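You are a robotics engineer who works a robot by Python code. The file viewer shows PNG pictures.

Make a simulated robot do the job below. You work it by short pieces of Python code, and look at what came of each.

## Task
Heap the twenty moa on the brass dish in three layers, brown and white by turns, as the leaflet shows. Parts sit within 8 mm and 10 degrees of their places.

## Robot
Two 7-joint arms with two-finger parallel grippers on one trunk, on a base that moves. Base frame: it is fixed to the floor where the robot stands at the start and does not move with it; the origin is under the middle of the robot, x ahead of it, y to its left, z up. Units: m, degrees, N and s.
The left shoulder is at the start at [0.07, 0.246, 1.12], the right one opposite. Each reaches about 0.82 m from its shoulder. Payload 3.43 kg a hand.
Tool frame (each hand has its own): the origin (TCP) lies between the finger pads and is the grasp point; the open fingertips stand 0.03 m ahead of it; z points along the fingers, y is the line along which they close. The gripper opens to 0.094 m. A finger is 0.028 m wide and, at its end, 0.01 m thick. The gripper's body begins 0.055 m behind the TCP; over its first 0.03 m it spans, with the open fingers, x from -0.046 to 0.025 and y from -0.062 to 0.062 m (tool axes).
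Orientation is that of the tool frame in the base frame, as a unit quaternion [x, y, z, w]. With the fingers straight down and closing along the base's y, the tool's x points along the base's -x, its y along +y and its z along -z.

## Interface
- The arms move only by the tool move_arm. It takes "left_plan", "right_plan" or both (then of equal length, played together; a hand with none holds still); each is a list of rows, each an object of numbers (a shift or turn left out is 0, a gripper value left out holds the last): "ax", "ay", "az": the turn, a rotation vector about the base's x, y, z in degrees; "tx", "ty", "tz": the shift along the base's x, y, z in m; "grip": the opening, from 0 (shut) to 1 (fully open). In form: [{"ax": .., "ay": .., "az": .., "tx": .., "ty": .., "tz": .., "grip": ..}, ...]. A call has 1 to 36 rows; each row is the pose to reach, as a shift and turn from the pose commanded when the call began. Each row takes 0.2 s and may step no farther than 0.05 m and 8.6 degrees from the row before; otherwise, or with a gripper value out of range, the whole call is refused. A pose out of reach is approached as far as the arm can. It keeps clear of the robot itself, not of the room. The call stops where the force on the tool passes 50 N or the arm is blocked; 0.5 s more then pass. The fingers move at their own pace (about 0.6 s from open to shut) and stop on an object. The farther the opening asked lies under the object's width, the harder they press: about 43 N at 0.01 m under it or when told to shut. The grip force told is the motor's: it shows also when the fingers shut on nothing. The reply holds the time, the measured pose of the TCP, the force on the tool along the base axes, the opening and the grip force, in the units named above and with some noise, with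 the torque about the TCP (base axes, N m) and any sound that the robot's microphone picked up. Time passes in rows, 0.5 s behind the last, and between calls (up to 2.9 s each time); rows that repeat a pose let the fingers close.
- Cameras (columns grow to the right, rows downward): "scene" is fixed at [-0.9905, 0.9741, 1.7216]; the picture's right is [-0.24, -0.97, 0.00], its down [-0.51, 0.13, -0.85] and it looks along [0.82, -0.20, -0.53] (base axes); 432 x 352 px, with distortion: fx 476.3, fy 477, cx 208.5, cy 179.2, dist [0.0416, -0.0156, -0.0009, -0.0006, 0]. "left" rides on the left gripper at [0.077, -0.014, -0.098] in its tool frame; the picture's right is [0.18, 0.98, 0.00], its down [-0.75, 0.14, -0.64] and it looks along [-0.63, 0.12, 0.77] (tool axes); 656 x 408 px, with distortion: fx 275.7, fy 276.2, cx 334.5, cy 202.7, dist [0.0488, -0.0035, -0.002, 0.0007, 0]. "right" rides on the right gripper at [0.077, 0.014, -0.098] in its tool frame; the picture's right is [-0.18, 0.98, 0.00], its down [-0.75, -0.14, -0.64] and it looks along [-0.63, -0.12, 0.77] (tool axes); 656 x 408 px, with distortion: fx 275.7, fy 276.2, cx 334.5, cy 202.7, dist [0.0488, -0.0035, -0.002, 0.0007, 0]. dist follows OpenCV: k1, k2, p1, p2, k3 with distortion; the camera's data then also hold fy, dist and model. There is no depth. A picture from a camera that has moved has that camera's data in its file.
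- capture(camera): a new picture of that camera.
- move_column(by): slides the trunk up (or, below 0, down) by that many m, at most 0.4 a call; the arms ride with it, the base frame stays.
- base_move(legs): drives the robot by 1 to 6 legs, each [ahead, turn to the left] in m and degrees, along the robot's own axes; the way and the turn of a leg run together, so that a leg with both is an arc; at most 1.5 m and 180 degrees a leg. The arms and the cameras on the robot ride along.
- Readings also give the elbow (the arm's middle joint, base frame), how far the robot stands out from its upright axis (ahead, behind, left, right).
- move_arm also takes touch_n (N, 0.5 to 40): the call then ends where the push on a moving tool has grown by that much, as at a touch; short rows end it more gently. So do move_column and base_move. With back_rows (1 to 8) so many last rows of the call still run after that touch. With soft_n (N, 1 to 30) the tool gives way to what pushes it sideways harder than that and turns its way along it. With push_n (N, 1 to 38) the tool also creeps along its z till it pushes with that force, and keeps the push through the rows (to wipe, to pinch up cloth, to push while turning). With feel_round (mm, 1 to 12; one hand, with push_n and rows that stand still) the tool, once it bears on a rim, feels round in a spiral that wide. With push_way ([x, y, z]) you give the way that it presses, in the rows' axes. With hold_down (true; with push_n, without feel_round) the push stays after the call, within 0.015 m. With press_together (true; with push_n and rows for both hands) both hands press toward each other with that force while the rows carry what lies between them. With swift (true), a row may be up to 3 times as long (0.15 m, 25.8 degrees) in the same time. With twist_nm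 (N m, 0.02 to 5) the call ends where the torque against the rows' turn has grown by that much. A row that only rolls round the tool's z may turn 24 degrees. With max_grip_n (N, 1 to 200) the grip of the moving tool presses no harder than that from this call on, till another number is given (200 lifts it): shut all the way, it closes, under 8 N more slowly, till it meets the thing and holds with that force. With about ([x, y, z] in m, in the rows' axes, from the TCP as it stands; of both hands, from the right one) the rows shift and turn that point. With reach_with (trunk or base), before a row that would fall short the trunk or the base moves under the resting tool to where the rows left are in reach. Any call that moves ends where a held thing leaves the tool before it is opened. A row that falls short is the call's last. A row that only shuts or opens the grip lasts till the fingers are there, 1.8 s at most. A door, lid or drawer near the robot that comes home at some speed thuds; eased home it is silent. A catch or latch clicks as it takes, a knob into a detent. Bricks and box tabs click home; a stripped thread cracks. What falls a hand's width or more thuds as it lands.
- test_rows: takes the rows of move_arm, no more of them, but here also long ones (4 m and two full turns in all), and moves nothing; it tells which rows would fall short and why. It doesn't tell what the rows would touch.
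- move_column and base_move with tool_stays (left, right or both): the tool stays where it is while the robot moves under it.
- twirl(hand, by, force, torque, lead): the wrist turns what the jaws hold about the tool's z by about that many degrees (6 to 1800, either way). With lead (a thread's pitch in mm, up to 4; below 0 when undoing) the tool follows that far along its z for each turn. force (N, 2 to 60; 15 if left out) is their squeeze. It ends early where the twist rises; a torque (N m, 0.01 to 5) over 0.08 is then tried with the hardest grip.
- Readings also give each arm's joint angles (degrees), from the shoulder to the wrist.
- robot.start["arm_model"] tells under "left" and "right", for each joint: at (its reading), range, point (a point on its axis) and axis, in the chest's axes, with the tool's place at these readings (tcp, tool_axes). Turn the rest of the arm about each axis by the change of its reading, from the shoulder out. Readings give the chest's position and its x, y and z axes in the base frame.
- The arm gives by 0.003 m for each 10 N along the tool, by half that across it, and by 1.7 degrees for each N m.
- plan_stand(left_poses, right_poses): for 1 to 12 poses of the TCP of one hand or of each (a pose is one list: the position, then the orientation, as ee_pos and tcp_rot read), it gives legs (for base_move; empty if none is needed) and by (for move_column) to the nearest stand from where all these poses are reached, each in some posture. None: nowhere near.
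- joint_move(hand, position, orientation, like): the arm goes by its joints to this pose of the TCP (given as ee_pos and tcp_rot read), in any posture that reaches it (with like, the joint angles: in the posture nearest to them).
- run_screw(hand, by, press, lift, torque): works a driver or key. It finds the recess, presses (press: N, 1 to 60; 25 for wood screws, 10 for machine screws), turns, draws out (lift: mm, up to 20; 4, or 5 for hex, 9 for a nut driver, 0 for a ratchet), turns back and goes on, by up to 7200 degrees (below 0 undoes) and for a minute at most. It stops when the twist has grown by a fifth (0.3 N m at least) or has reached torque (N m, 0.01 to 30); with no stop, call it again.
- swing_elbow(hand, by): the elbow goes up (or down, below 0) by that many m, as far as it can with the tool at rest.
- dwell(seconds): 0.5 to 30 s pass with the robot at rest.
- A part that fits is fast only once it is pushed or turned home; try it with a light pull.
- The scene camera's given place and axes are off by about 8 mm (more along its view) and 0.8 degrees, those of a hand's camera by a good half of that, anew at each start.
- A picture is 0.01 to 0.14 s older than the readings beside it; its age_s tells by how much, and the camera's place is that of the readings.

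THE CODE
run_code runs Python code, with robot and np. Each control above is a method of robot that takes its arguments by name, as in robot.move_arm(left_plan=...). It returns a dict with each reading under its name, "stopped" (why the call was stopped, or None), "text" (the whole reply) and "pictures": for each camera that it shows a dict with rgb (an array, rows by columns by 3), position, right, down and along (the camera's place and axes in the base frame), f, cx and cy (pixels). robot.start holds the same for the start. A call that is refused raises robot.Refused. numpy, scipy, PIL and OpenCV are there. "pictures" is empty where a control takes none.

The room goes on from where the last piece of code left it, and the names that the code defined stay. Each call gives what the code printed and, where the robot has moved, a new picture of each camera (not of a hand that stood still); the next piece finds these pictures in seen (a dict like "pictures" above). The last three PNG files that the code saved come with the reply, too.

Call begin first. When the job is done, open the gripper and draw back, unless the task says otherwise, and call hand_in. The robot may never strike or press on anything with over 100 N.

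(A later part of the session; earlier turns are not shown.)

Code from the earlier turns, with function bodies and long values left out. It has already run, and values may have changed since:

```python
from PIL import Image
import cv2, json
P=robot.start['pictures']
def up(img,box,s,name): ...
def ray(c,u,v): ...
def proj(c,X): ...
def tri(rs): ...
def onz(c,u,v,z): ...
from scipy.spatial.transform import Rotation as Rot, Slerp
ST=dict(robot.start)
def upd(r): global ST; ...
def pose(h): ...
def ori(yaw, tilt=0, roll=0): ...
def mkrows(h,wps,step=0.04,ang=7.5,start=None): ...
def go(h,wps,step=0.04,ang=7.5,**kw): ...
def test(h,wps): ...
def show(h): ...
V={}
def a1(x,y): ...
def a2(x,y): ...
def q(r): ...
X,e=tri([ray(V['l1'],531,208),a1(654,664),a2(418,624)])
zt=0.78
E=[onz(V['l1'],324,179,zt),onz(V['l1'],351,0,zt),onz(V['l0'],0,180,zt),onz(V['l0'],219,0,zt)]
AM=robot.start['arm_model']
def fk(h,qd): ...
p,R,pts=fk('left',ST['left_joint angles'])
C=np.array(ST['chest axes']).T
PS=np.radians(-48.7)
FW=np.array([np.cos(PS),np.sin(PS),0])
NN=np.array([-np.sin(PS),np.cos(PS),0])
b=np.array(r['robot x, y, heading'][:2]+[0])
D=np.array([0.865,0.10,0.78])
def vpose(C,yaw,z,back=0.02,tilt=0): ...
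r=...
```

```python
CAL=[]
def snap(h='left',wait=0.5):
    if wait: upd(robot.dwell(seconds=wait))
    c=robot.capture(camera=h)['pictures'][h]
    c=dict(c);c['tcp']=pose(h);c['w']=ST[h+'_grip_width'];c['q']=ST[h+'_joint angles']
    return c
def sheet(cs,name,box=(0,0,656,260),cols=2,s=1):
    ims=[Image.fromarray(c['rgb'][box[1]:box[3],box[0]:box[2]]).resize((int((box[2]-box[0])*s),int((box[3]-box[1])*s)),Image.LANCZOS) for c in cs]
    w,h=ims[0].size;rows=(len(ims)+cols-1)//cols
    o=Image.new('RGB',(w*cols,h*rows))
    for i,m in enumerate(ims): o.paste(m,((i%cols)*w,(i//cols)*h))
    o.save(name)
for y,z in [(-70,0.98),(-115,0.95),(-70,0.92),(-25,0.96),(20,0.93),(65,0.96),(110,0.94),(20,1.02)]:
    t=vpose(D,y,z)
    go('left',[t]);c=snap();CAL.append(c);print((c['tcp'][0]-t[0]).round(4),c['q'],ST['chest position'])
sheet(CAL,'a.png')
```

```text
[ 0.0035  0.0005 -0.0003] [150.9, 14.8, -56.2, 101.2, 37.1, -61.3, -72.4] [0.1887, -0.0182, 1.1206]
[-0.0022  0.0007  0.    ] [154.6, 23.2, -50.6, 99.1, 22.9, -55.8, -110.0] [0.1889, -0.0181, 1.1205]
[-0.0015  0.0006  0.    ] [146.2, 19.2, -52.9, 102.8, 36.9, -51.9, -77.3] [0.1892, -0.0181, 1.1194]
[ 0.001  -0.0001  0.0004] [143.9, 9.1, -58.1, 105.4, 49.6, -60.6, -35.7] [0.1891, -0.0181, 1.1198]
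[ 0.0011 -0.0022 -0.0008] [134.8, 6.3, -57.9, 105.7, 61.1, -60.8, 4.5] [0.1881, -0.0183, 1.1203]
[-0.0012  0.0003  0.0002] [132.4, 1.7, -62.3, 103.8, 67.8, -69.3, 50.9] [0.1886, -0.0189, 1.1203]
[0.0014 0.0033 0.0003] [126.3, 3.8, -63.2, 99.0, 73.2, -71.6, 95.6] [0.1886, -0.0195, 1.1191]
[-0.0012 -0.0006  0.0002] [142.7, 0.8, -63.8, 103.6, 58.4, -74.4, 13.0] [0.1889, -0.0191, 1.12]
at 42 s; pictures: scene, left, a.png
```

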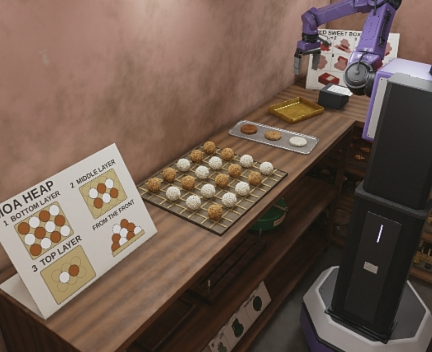

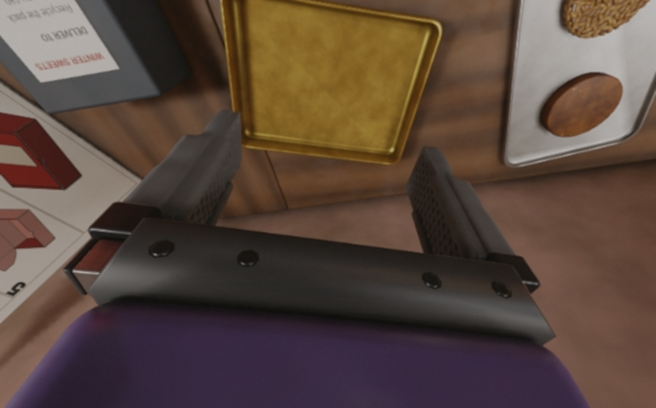

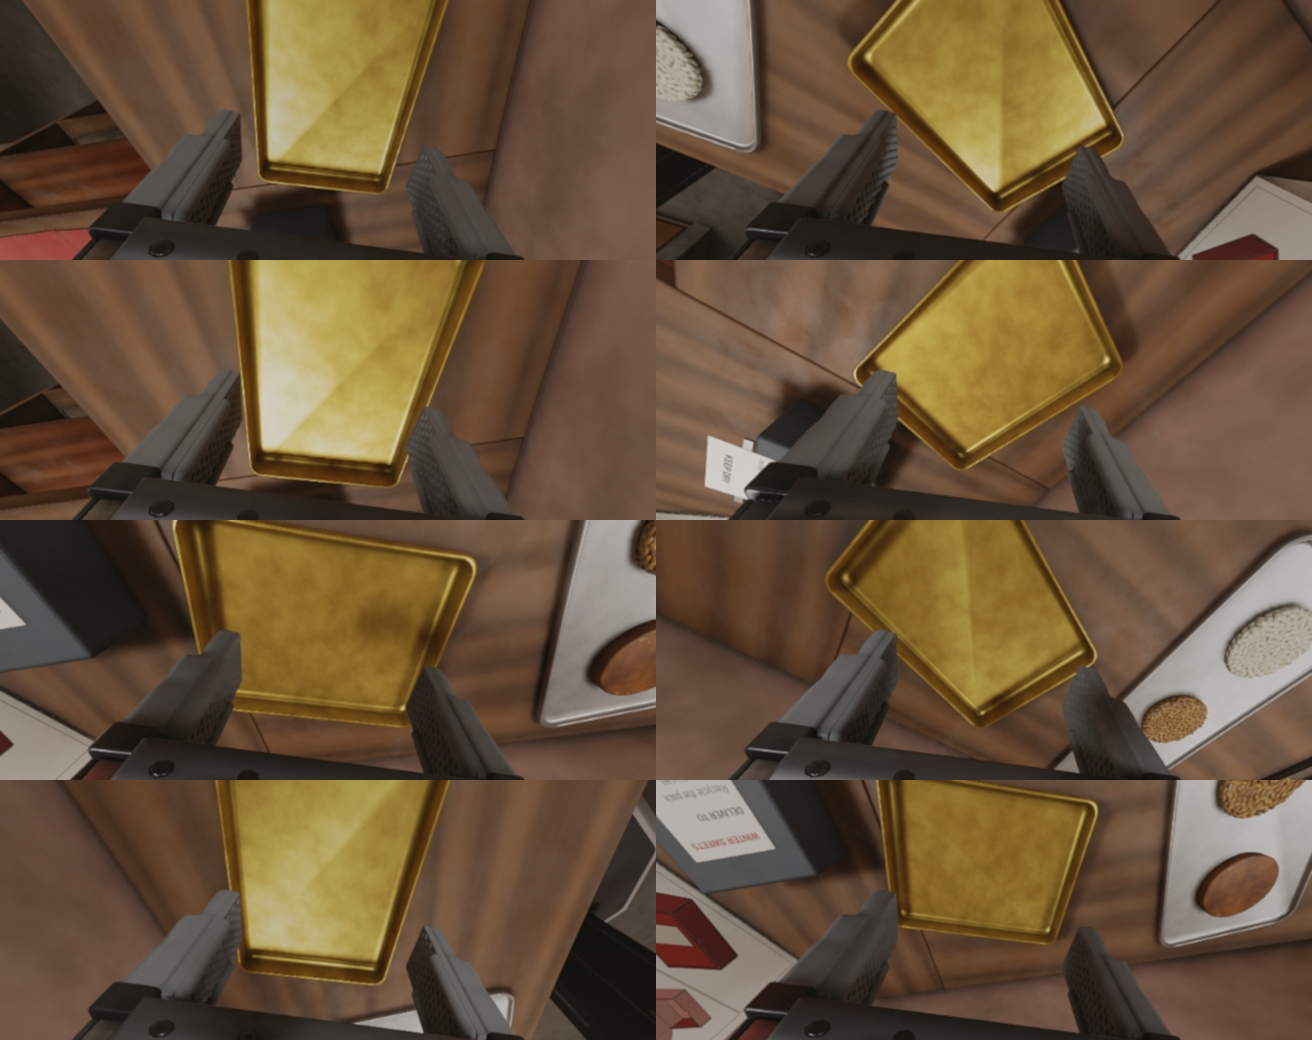

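```python
up(CAL[4]['rgb'],(160,0,490,220),4,'a.png')
up(CAL[2]['rgb'],(220,0,500,240),4,'b.png')
up(CAL[5]['rgb'],(160,0,460,220),4,'c.png')
```

```text
at 42 s; pictures: a.png, b.png, c.png
```

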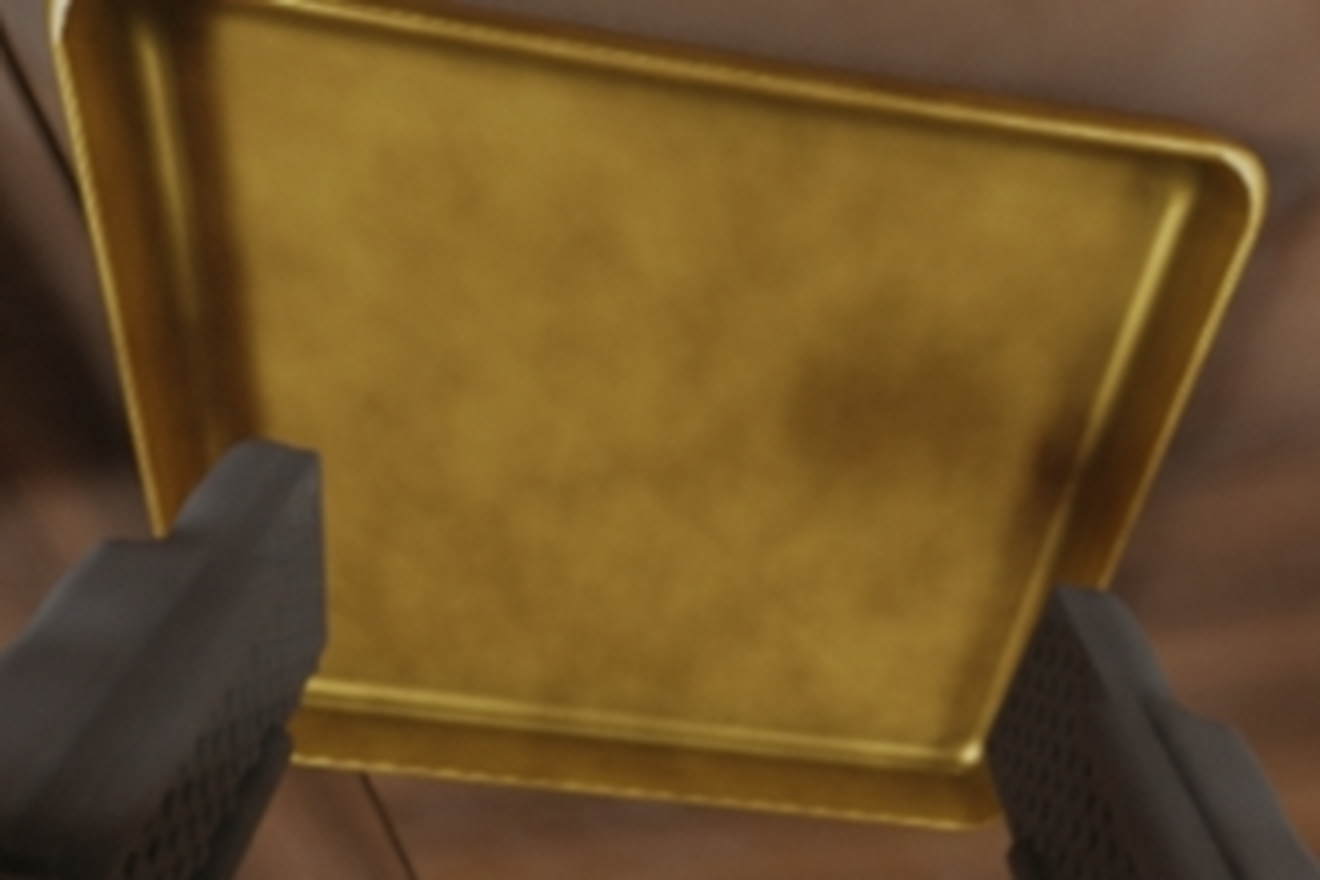

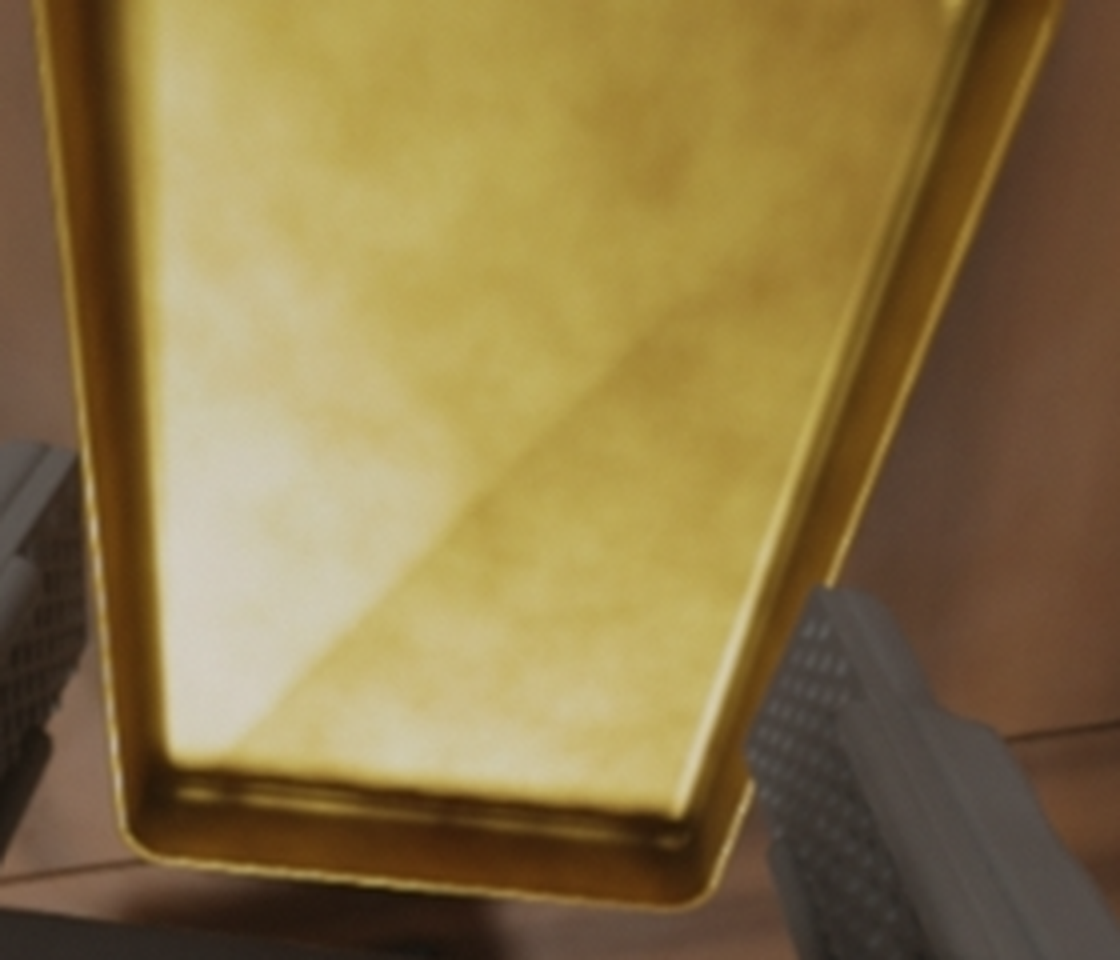

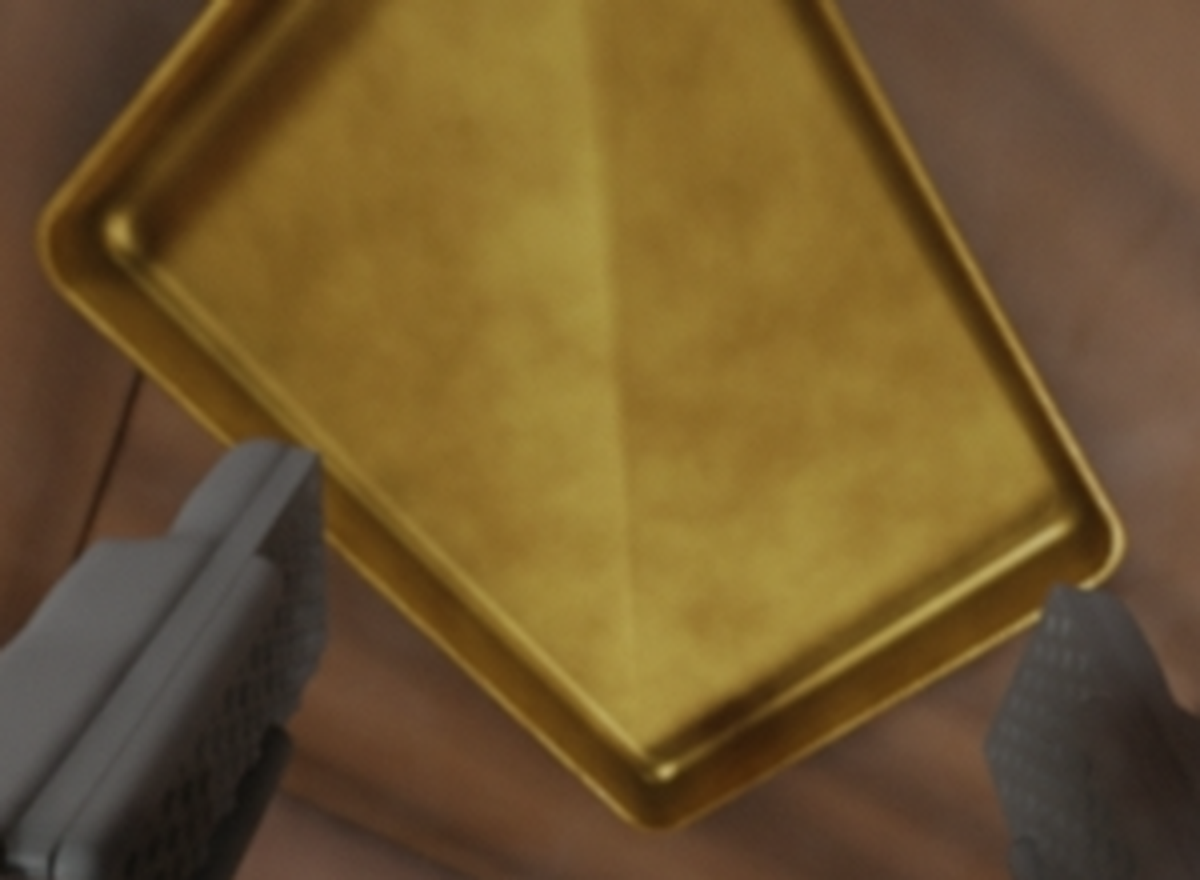

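```python
from scipy.optimize import least_squares
from scipy.ndimage import map_coordinates, gaussian_filter
HE=np.zeros(6)
def cor(c,he=None):
    he=HE if he is None else he
    R=np.array([c['right'],c['down'],c['along']]).T
    U,_,Vt=np.linalg.svd(R);R=U@Vt
    d=dict(c);R2=R@Rot.from_rotvec(he[3:6]).as_matrix()
    d['position']=np.array(c['position'])+R@he[:3];d['right'],d['down'],d['along']=R2.T
    return d
# finger mask (open)
FM=np.zeros((408,656),np.uint8)
cv2.fillPoly(FM,[np.array([(0,290),(60,262),(88,215),(120,198),(180,135),(200,128),(218,106),(245,108),(246,165),(232,205),(228,222),(412,245),(402,180),(420,142),(442,142),(460,172),(475,178),(520,248),(545,262),(656,330),(656,408),(0,408)])],1)
def rimpts(d,n=24):
    cx,cy,z,th,a,b=d
    u=np.array([np.cos(th),np.sin(th),0]);v=np.array([-np.sin(th),np.cos(th),0]);C=np.array([cx,cy,z])
    out=[]
    for k,(e,l,t,lt) in enumerate([(u,a,v,b),(-u,a,v,b),(v,b,u,a),(-v,b,u,a)]):
        for s in np.linspace(-(lt-0.015),lt-0.015,n): out.append((k,C+e*l+t*s,t,e))
    return out
def findrim(c,d,rng):
    cc=cor(c);im=c['rgb'].astype(float);Y=gaussian_filter(im[...,1]*1.0-0.5*im[...,2],0.6);obs=[]
    for k,X,t,e in rimpts(d):
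        p,p2,p3=proj(cc,[X,X+t*0.002,X+e*0.002]);tt=(p2-p)/np.linalg.norm(p2-p);nn=np.array([-tt[1],tt[0]])
        if nn@(p3-p)<0: nn=-nn
        if not(8<p[0]<648 and 6<p[1]<400) or FM[int(p[1]),int(p[0])]: continue
        s=np.arange(-rng,rng+.01,0.25)
        prof=np.mean([map_coordinates(Y,[p[1]+s*nn[1]+j*tt[1],p[0]+s*nn[0]+j*tt[0]],order=3,mode='nearest') for j in(-2,-1,0,1,2)],0)
        sc=prof[8:-8]-0.5*(prof[:-16]+prof[16:]); 
        pk=[i for i in range(1,len(sc)-1) if sc[i]>sc[i-1] and sc[i]>=sc[i+1] and sc[i]>5]
        if not pk: continue
        i=pk[-1];obs.append((k,p+nn*s[8+i]))
    return obs
def rimres(d,he,cs,OB):
    cx,cy,z,th,a,b=d
    u=np.array([np.cos(th),np.sin(th),0]);v=np.array([-np.sin(th),np.cos(th),0]);C=np.array([cx,cy,z]);res=[]
    for c,ob in zip(cs,OB):
        cc=cor(c,he);R=np.array([cc['right'],cc['down'],cc['along']]).T
        for k,dn in ob:
            e,l,t=[(u,a,v),(-u,a,v),(v,b,u),(-v,b,u)][k]
            nrm=np.cross(C+e*l-cc['position'],t);nrm/=np.linalg.norm(nrm)
            res.append(276*(nrm@(R@dn)))
    return np.array(res)
def undist(c,p):
    K=np.array([[c['f'],0,c['cx']],[0,c['fy'],c['cy']],[0,0,1]])
    x=cv2.undistortPoints(np.array(p,float).reshape(-1,1,2),K,np.array(c['dist'],float))[:,0]
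    x=np.c_[x,np.ones(len(x))];return x/np.linalg.norm(x,axis=1)[:,None]
DI=np.array([0.865,0.098,0.792,np.radians(-68),0.104,0.078])
for it,rng in enumerate([12,7,5,5]):
    OB0=[findrim(c,DI,rng) for c in CAL]
    OB=[[(k,undist(c,p)[0]) for k,p in ob] for c,ob in zip(CAL,OB0)]
    f=lambda x: np.r_[rimres(x[:6],x[6:],CAL,OB),x[6:9]/0.003,x[9:]/0.006]
    s=least_squares(f,np.r_[DI,HE],loss='soft_l1',f_scale=0.7,x_scale=0.01);DI=s.x[:6];HE=s.x[6:]
    print(DI.round(4),np.degrees(DI[3]).round(2),HE[:3].round(4),np.degrees(HE[3:]).round(2),np.median(abs(s.fun)).round(2),len(s.fun))
def draw(c,pts,s=1,col=(255,0,0)):
    d=dict(c);im=c['rgb'].copy()
    for p in pts:
        if np.all(abs(p)<2000): cv2.circle(im,(int(round(p[0]*16)),int(round(p[1]*16))),12,col,-1,cv2.LINE_AA,4)
    d['rgb']=im;return d
sheet([draw(c,proj(cor(c),[x[1] for x in rimpts(DI)])) for c in CAL],'a.png',box=(150,0,510,240),cols=3,s=1.3)
for c,ob in zip(CAL,OB):
    r=rimres(DI,HE,[c],[ob]);ks=np.array([k for k,_ in ob]);print([np.median(r[ks==k]).round(2) if (ks==k).any() else None for k in range(4)])
```

```text
[ 0.8691  0.0944  0.8007 -1.1806  0.1054  0.0745] -67.65 [0.0002 0.0178 0.002 ] [ 2.79  0.23 -0.03] 1.23 479
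[ 0.8694  0.094   0.8006 -1.1714  0.1054  0.0729] -67.11 [0.0023 0.0068 0.0005] [ 0.76 -0.12 -0.18] 0.46 447
[ 0.8691  0.094   0.8006 -1.172   0.1049  0.0722] -67.15 [0.0017 0.0021 0.    ] [ 0.   -0.1   0.01] 0.35 416
[ 0.869   0.0939  0.8002 -1.173   0.105   0.0722] -67.21 [ 0.0012  0.0011 -0.    ] [-0.13 -0.04  0.05] 0.27 421
[np.float64(0.24), None, np.float64(-0.08), np.float64(-0.41)]
[np.float64(0.14), np.float64(-0.09), None, np.float64(0.68)]
[np.float64(-0.04), None, np.float64(-0.29), np.float64(1.88)]
[np.float64(0.51), np.float64(-0.15), np.float64(0.66), np.float64(-0.64)]
[np.float64(-0.28), np.float64(-0.4), None, np.float64(-0.2)]
[np.float64(-0.37), np.float64(0.28), np.float64(1.82), np.float64(0.99)]
[None, np.float64(0.23), np.float64(-2.1), np.float64(-2.39)]
[np.float64(-0.0), np.float64(0.04), np.float64(0.96), np.float64(0.01)]
at 42 s; pictures: a.png
```

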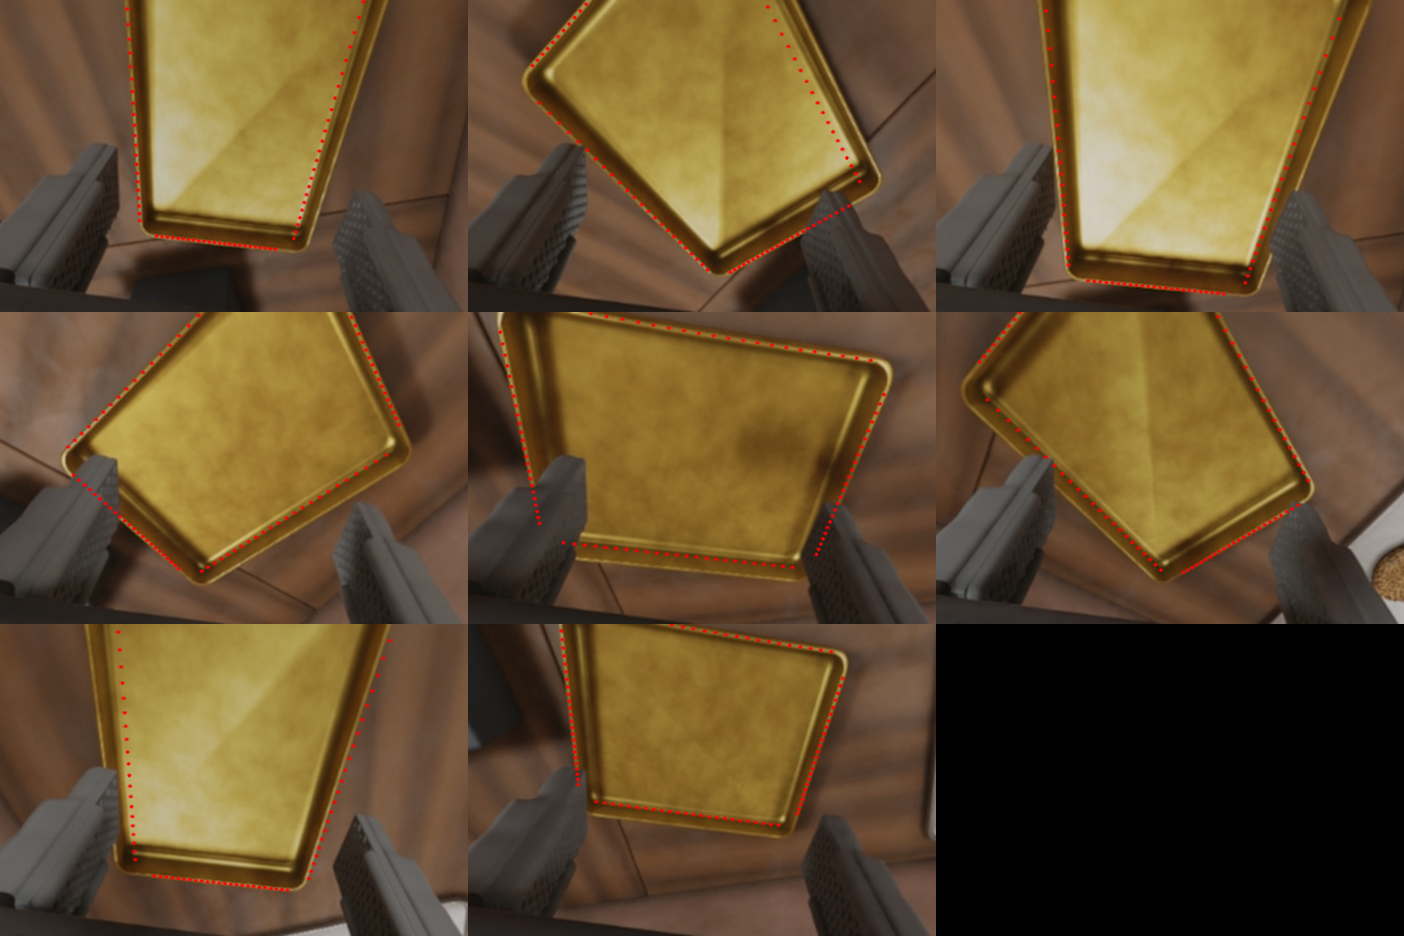

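```python
DI=np.array([0.876,0.097,0.796,np.radians(-67.2),0.106,0.081]);HE=np.zeros(6)
for it,rng in enumerate([12,9,6,5,5]):
    OB0=[findrim(c,DI,rng) for c in CAL]
    OB=[[(k,undist(c,p)[0]) for k,p in ob] for c,ob in zip(CAL,OB0)]
    f=lambda x: np.r_[rimres(x[:6],x[6:],CAL,OB),x[6:9]/0.003,x[9:]/0.006]
    s=least_squares(f,np.r_[DI,HE],loss='soft_l1',f_scale=0.7,x_scale=0.01);DI=s.x[:6];HE=s.x[6:]
    print(DI.round(4),np.degrees(DI[3]).round(2),HE[:3].round(4),np.degrees(HE[3:]).round(2),np.median(abs(s.fun)).round(2),len(s.fun))
sheet([draw(c,proj(cor(c),[x[1] for x in rimpts(DI)])) for c in CAL],'a.png',box=(150,0,510,240),cols=3,s=1.3)
for c,ob in zip(CAL,OB):
    r=rimres(DI,HE,[c],[ob]);ks=np.array([k for k,_ in ob]);print([float(np.median(r[ks==k]).round(2)) if (ks==k).any() else None for k in range(4)])
```

```text
[ 0.8755  0.0967  0.7999 -1.1475  0.1058  0.0796] -65.75 [ 0.0047  0.0014 -0.0018] [-0.14 -0.17 -1.19] 0.42 526
[ 0.8755  0.0967  0.7995 -1.1488  0.1059  0.0796] -65.82 [ 0.0047  0.0012 -0.0016] [-0.14 -0.2  -1.11] 0.45 525
[ 0.8755  0.0967  0.7997 -1.1502  0.1058  0.0796] -65.9 [ 0.0046  0.0015 -0.0017] [-0.12 -0.2  -1.06] 0.42 525
[ 0.8755  0.0967  0.7998 -1.1504  0.1058  0.0796] -65.92 [ 0.0045  0.0016 -0.0018] [-0.11 -0.19 -1.05] 0.44 525
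[ 0.8755  0.0967  0.7997 -1.1502  0.1058  0.0796] -65.9 [ 0.0046  0.0016 -0.0018] [-0.1  -0.19 -1.07] 0.43 524
[0.25, None, -0.43, -0.42]
[0.0, -0.14, 0.19, 0.49]
[0.01, None, 0.41, 1.46]
[0.73, -0.35, -0.61, -0.53]
[-0.92, -1.47, 0.0, 0.0]
[-0.14, 0.25, 1.24, 1.6]
[None, 0.25, -1.33, -1.73]
[0.2, 0.45, 0.49, 0.01]
at 42 s; pictures: a.png
```

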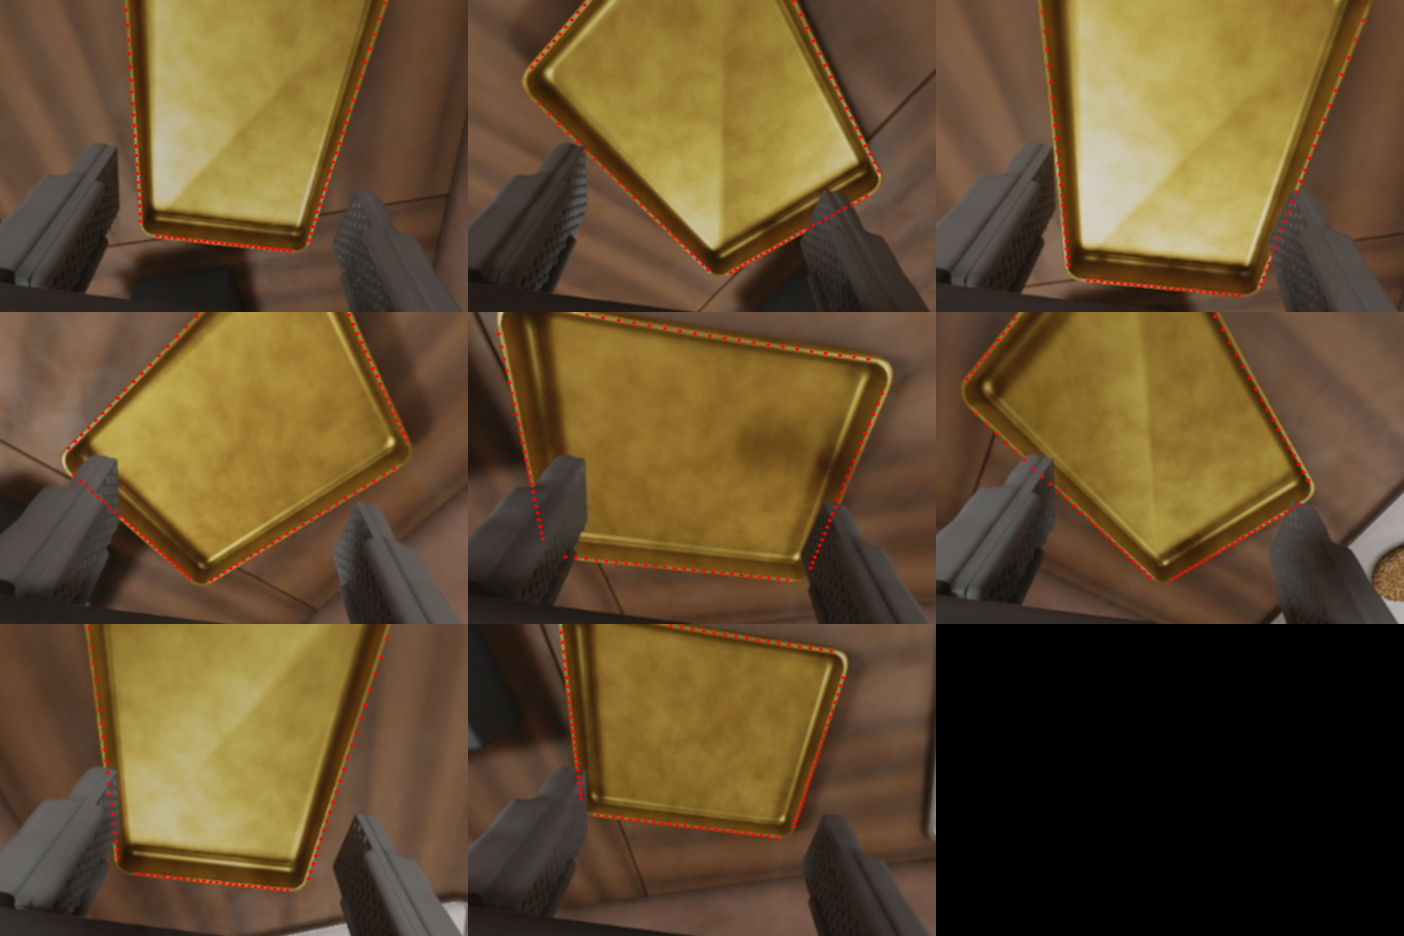

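```python
def fn(f,n,z): return FW*f+NN*n+np.array([0,0,z])
for p in [(286,62),(370,194),(586,101),(340,23)]:
    X=onz(cor(V['l0']),*p,0.80);print(X.round(3),(X@FW).round(3),(X@NN).round(3))
for f_,n_,y in [(0.1,0.65,60),(-0.05,0.62,100),(-0.15,0.62,130),(-0.2,0.65,130)]:
    print(f_);test('left',[(fn(f_,n_,1.0),ori(y))])
```

```text
[0.393 0.407 0.8  ] -0.046 0.564
[0.587 0.58  0.8  ] -0.049 0.824
[0.365 0.831 0.8  ] -0.383 0.822
[0.337 0.469 0.8  ] -0.13 0.563
0.1
every row is in reach
-0.05
every row is in reach
-0.15
every row is in reach
-0.2
every row is in reach
at 42 s; pictures: scene
```

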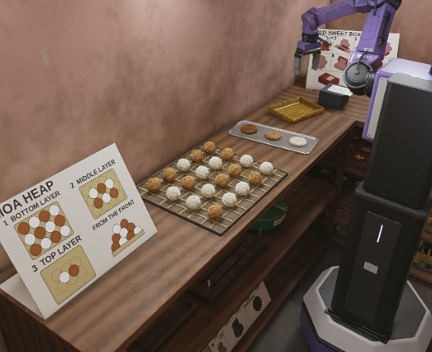

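```python
wp=[(fn(0.3,0.76,1.0),ori(45)),(fn(0.1,0.74,1.0),ori(80)),(fn(-0.1,0.70,1.0),ori(120))]
r=robot.test_rows(left_plan=mkrows('left',wp));print(r['text'])
if 'short' not in r['text']:
    r=go('left',wp);show('left');print(r['left_elbow'])
    RK=[snap()]
```

```text
every row is in reach
left [0.462  0.5346 0.9994] ypr [ 1.2e+02 -2.0e-01  1.0e-01] F [0.2, 1.0, 0.7] w 0.0937 0.1 [147.4, 72.9, -146.4, 97.9, 109.5, -106.9, 25.5]
[0.6462, 0.2556, 1.1896]
at 47 s; pictures: scene, left
```

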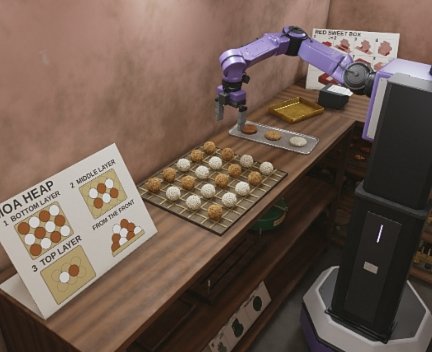

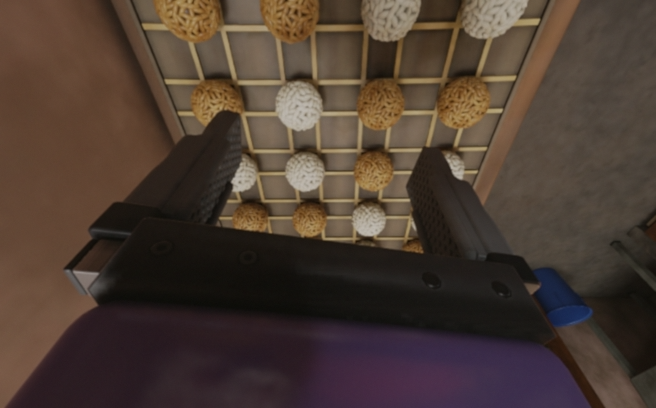

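```python
for p,z in [((555,275),0.0),((575,320),0.25),((615,245),0.0),((560,100),0),((650,100),0)]:
    X=onz(cor(RK[0]),*p,z);print(X.round(2),(X@FW).round(2),(X@NN).round(2))
go('left',[(fn(0.0,0.72,1.02),ori(135))]);RK.append(snap());show('left')
go('left',[(fn(0.08,0.68,1.0),ori(140,15))]);RK.append(snap());show('left')
sheet(RK,'a.png',box=(0,0,656,408))
```

```text
[-1.54  0.69  0.  ] -1.54 -0.7
[-1.59  0.75  0.25] -1.62 -0.7
[-1.48  0.36  0.  ] -1.24 -0.87
[-0.4   0.22  0.  ] -0.43 -0.16
[-0.64  0.01  0.  ] -0.43 -0.48
left [0.5367 0.4763 1.0227] ypr [1.351e+02 3.000e-01 1.000e-01] F [0.1, 0.3, -0.2] w 0.0937 0.0 [132.1, 54.2, -127.5, 108.0, 99.3, -101.9, 47.6]
left [0.5663 0.3899 0.9984] ypr [ 1.398e+02 -1.510e+01 -1.000e-01] F [-0.2, 0.1, 0.4] w 0.0937 0.0 [109.0, 31.6, -106.4, 127.4, 90.7, -85.3, 55.3]
at 51 s; pictures: scene, left, a.png
```

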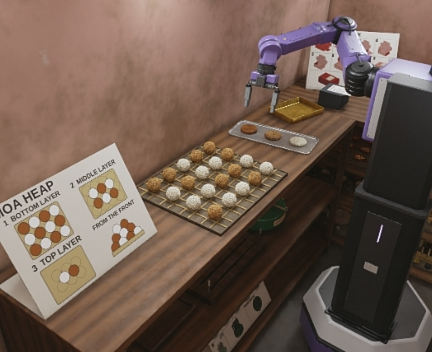

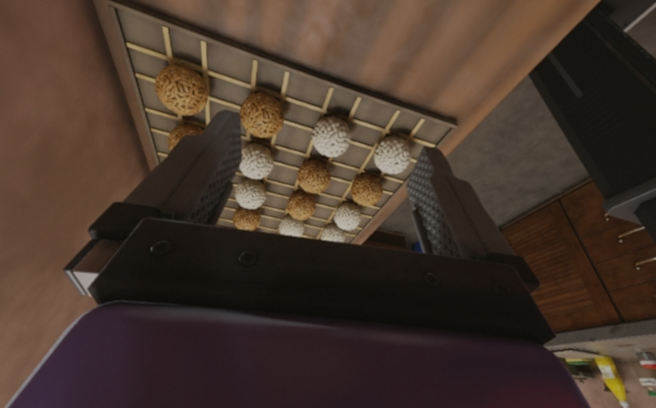

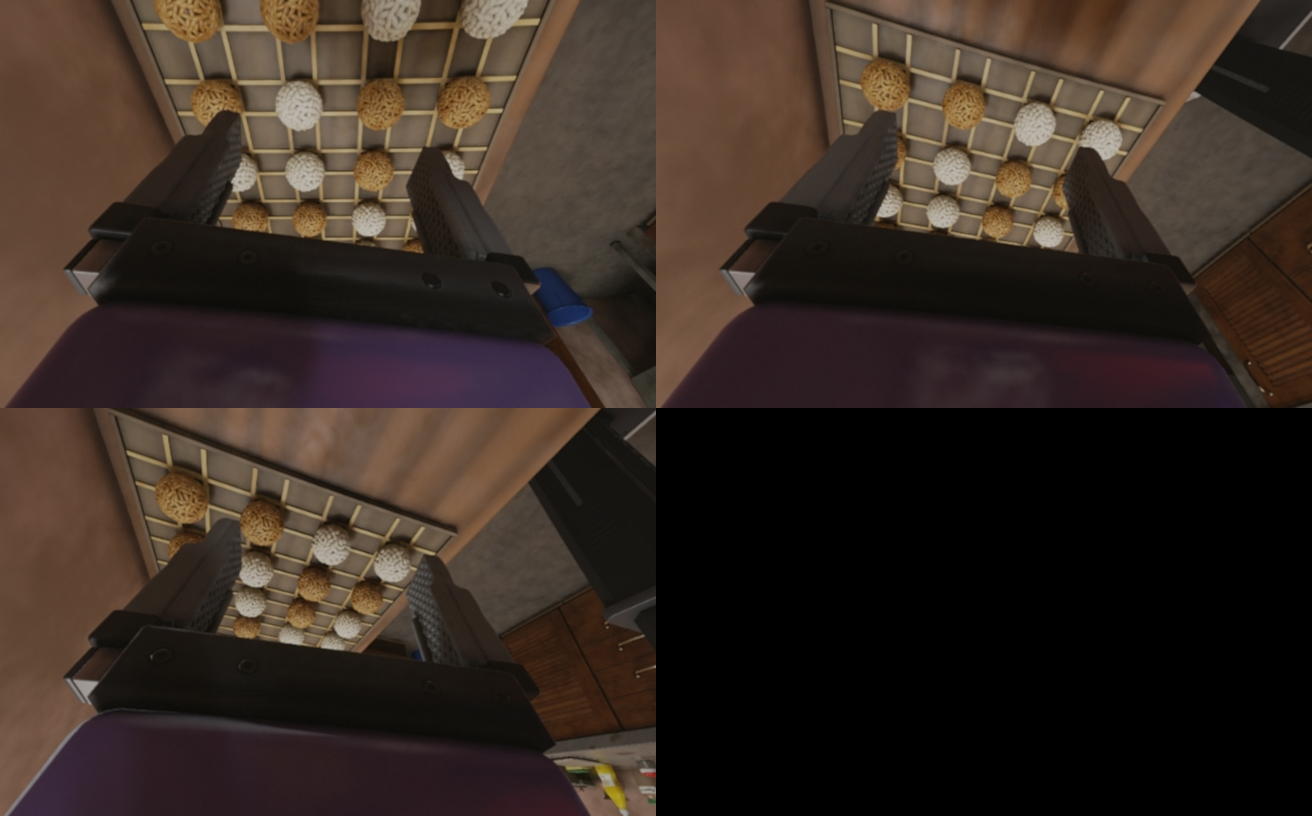

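```python
go('left',[(fn(0.25,0.72,1.0),ori(45))]);show('left')
r=upd(robot.base_move(legs=[[-0.35,0]]));print(r['robot x, y, heading']);show('left')
for f_,n_,z,y in [(-0.12,0.66,1.0,41),(-0.16,0.69,0.97,-45),(-0.05,0.70,0.93,-45),(-0.13,0.66,0.93,0),(-0.22,0.66,0.98,85),(-0.13,0.66,0.91,41)]:
    t=(fn(f_,n_,z),ori(y));rows=mkrows('left',[t]);rr=robot.test_rows(left_plan=rows)
    if 'short' in rr['text']: print(rr['text']);continue
    go('left',[t]);RK.append(snap());show('left')
sheet(RK[3:],'a.png')
```

```text
left [0.7057 0.2849 0.9991] ypr [44.9 -0.1 -0.1] F [0.1, 0.2, 0.1] w 0.0937 0.0 [115.2, 13.1, -98.3, 122.9, 96.4, -94.1, -12.5]
[-0.0324, 0.2457, -49.8]
left [0.4823 0.5502 0.9987] ypr [45.2 -0.   0.1] F [-0.5, -0.6, -0.3] w 0.0937 0.1 [115.2, 13.0, -98.3, 122.9, 96.3, -94.1, -12.4]
left [0.4158 0.5241 0.9986] ypr [41.2 -0.1 -0. ] F [-0.4, -0.2, -0.2] w 0.0937 0.1 [113.6, 6.4, -102.1, 137.1, 95.8, -94.5, -24.5]
left [0.4127 0.578  0.9725] ypr [-45.3   0.1  -0.3] F [-0.2, -0.2, 0.2] w 0.0937 0.0 [109.7, 20.8, -99.5, 131.0, 103.2, -95.7, -118.5]
left [0.4953 0.4982 0.9268] ypr [-44.8  -0.3  -0. ] F [0.1, -0.3, 0.6] w 0.0937 0.1 [107.8, 6.4, -84.8, 127.8, 106.0, -87.8, -101.3]
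left [0.4068 0.5332 0.9318] ypr [-0.1  0.2  0.1] F [1.1, 0.5, 0.1] w 0.0937 0.0 [111.2, 12.3, -90.4, 139.0, 103.5, -85.1, -75.4]
left [0.3507 0.6028 0.9803] ypr [85.2  0.1  0.1] F [-0.7, 0.4, 0.1] w 0.0937 0.0 [118.6, 27.1, -107.7, 134.6, 95.4, -89.7, -1.6]
left [0.4108 0.5349 0.9095] ypr [40.9  0.1  0. ] F [-1.0, 0.6, 0.2] w 0.0937 0.1 [113.1, 14.6, -86.2, 138.1, 104.2, -79.3, -37.2]
at 71 s; pictures: scene, right, left, a.png
```

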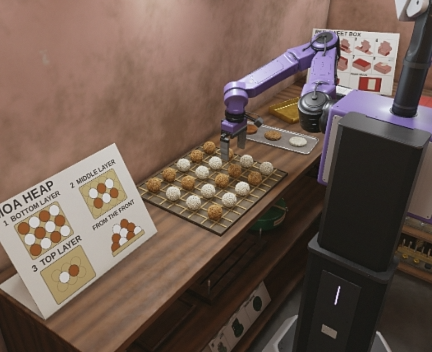

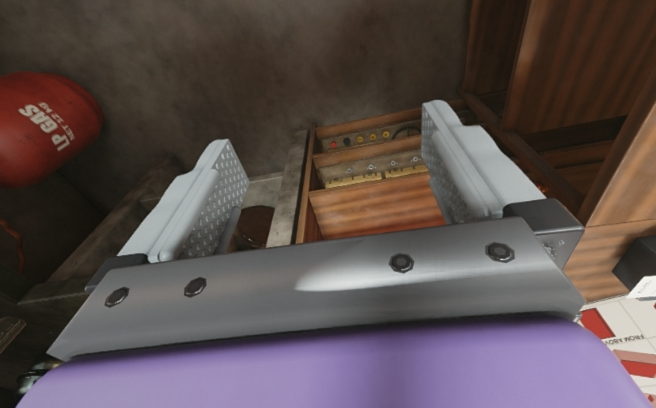

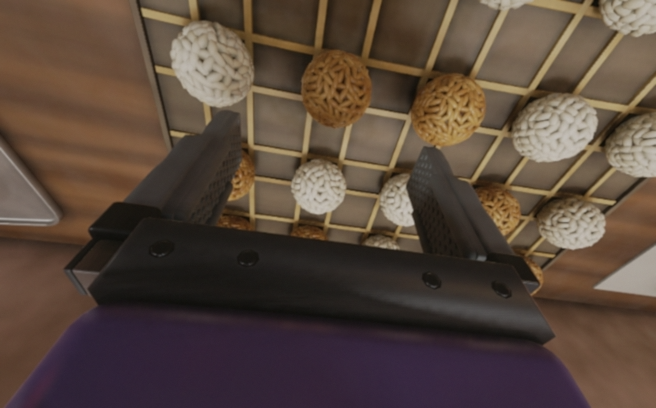

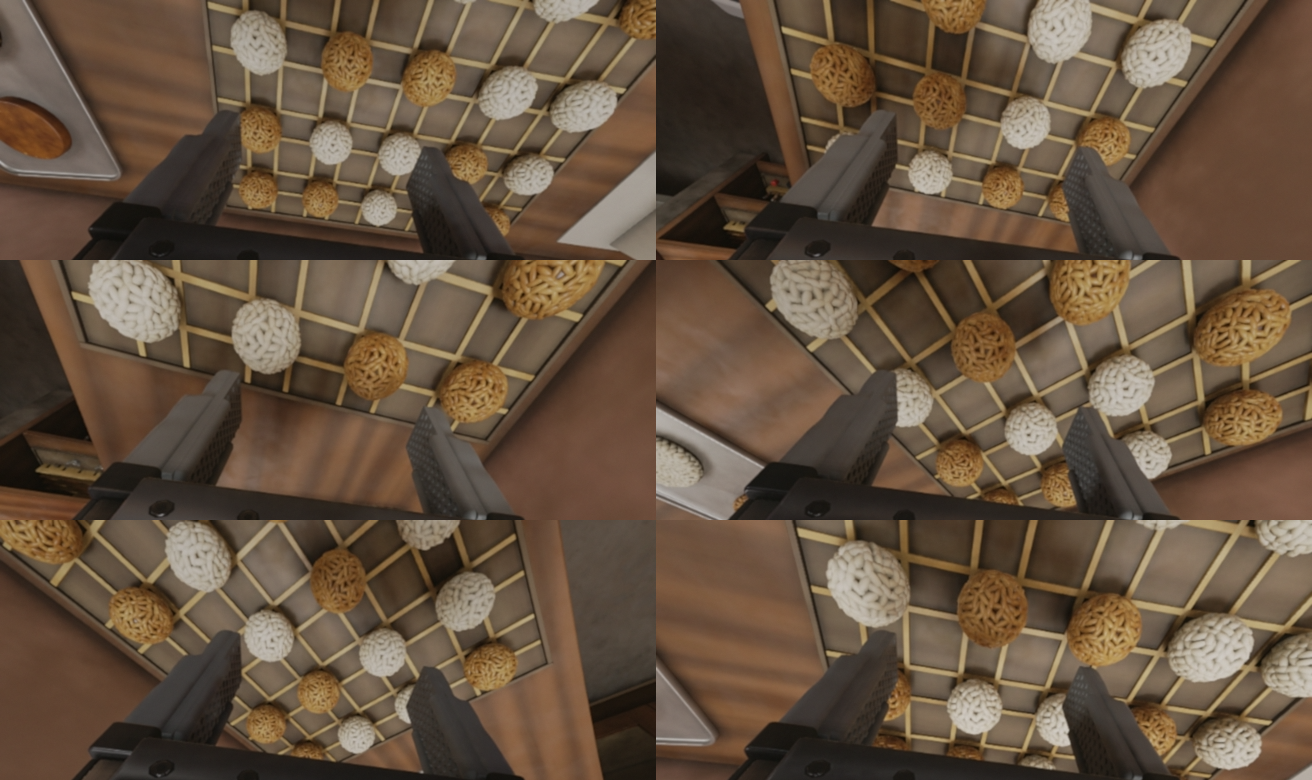

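```python
RB=0.0235
COL={}
# i: along the counter going back (0..4), j: depth (0..3)
lay=['WWBB','BBWB','WBWW','WWBB','BWWB']
B0={(i,j):fn(-0.046-0.0845*i,0.564+0.0865*j,0.80) for i in range(5) for j in range(4)}
for (i,j) in B0: COL[i,j]=lay[i][j]
def basis(d):
    a=np.cross(d,[0,0,1.]) if abs(d[2])<0.999 else np.array([1.,0,0]);a/=np.linalg.norm(a);return a,np.cross(d,a)
def feat(c,col):
    im=gaussian_filter(c['rgb'].astype(float),(0.6,0.6,0))+4
    if col=='W': return np.clip((im[...,2]/im[...,0]-0.66)/0.2,0,1)*np.clip((im[...,0]-70)/50,0,1)
    return np.clip((0.55-im[...,2]/im[...,0])/0.22,0,1)*np.clip((0.83-im[...,1]/im[...,0])/0.08,0,1)
def findball(c,X,col,r=None,mask=None,rng=0.35,iters=3,F=None,fixr=False):
    r=r or RB;cc=cor(c);o=cc['position'];d=X-o;dist=np.linalg.norm(d);d=d/dist;ta=np.tan(np.arcsin(r/dist))
    F=feat(c,col) if F is None else F;mask=FM if mask is None else mask
    ph=np.linspace(0,2*np.pi,72,endpoint=False)
    for it in range(iters):
        a,b=basis(d);s=np.linspace(1-rng-0.15,1+rng+0.15,81)
        dirs=d+ta*s[None,:,None]*(np.cos(ph)[:,None,None]*a+np.sin(ph)[:,None,None]*b)
        if (dirs@cc['along']).min()<0.3: return None
        uv=proj(cc,o+dirs.reshape(-1,3)).reshape(72,81,2)
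        pr=map_coordinates(F,[uv[...,1],uv[...,0]],order=1,mode='nearest')
        bad=map_coordinates(mask.astype(float),[uv[...,1],uv[...,0]],order=0,mode='constant',cval=1)>0
        w=max(3,int(0.15/(s[1]-s[0])));cs=np.cumsum(np.c_[np.zeros(72),pr],1)
        k=np.arange(w,81-w+1);sc=((cs[:,k]-cs[:,k-w])-(cs[:,k+w]-cs[:,k]))/w
        ib=sc.argmax(1);ok=(sc.max(1)>0.3)&~np.array([bad[n,max(0,k[ib[n]]-w):k[ib[n]]+w].any() for n in range(72)])&(ib>0)&(ib<len(k)-1)
        if ok.sum()<22: return None
        rr=(s[k[ib]]-(s[1]-s[0])/2)[ok];xy=np.c_[rr*np.cos(ph[ok]),rr*np.sin(ph[ok])]
        so=least_squares(lambda x:np.r_[np.linalg.norm(xy-x[:2],axis=1)-x[2],(x[2]-1)*(30 if fixr else 0.1)],[0,0,1],loss='cauchy',f_scale=0.03)
        d=d+ta*(so.x[0]*a+so.x[1]*b);d/=np.linalg.norm(d);ta*=so.x[2];rng=max(0.12,rng*0.55)
    inl=abs(so.fun[:-1])<0.05
    R=np.array([cc['right'],cc['down'],cc['along']])
    return dict(d=d,dc=R@d,al=np.arctan(ta),n=int(inl.sum()),o=o,rms=float(np.std(so.fun[:-1][inl])) if inl.any() else 1)
def circ(cc,d,al,n=40):
    a,b=basis(d);ph=np.linspace(0,2*np.pi,n,endpoint=False)
    return proj(cc,cc['position']+d+np.tan(al)*(np.cos(ph)[:,None]*a+np.sin(ph)[:,None]*b))
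def drawl(c,polys,col=(255,0,0),s=1):
    d=dict(c);im=np.ascontiguousarray(c['rgb']).copy()
    for p in polys:
        if np.all(abs(p)<3000): cv2.polylines(im,[np.round(p*16).astype(np.int32)],True,col,1,cv2.LINE_AA,4)
    d['rgb']=im;return d
OBS=[];ims=[]
for vi,c in enumerate(RK):
    Fs={k:feat(c,k) for k in 'WB'};pl=[]
    for k,X in B0.items():
        o=findball(c,X,COL[k],F=Fs[COL[k]],rng=0.5,iters=4)
        if o and o['n']>=42: OBS.append((vi,k,o));pl.append(circ(cor(c),o['d'],o['al']))
    ims.append(drawl(c,pl))
print(len(OBS));sheet(ims,'a.png')
```

```text
44
at 71 s; pictures: a.png
```

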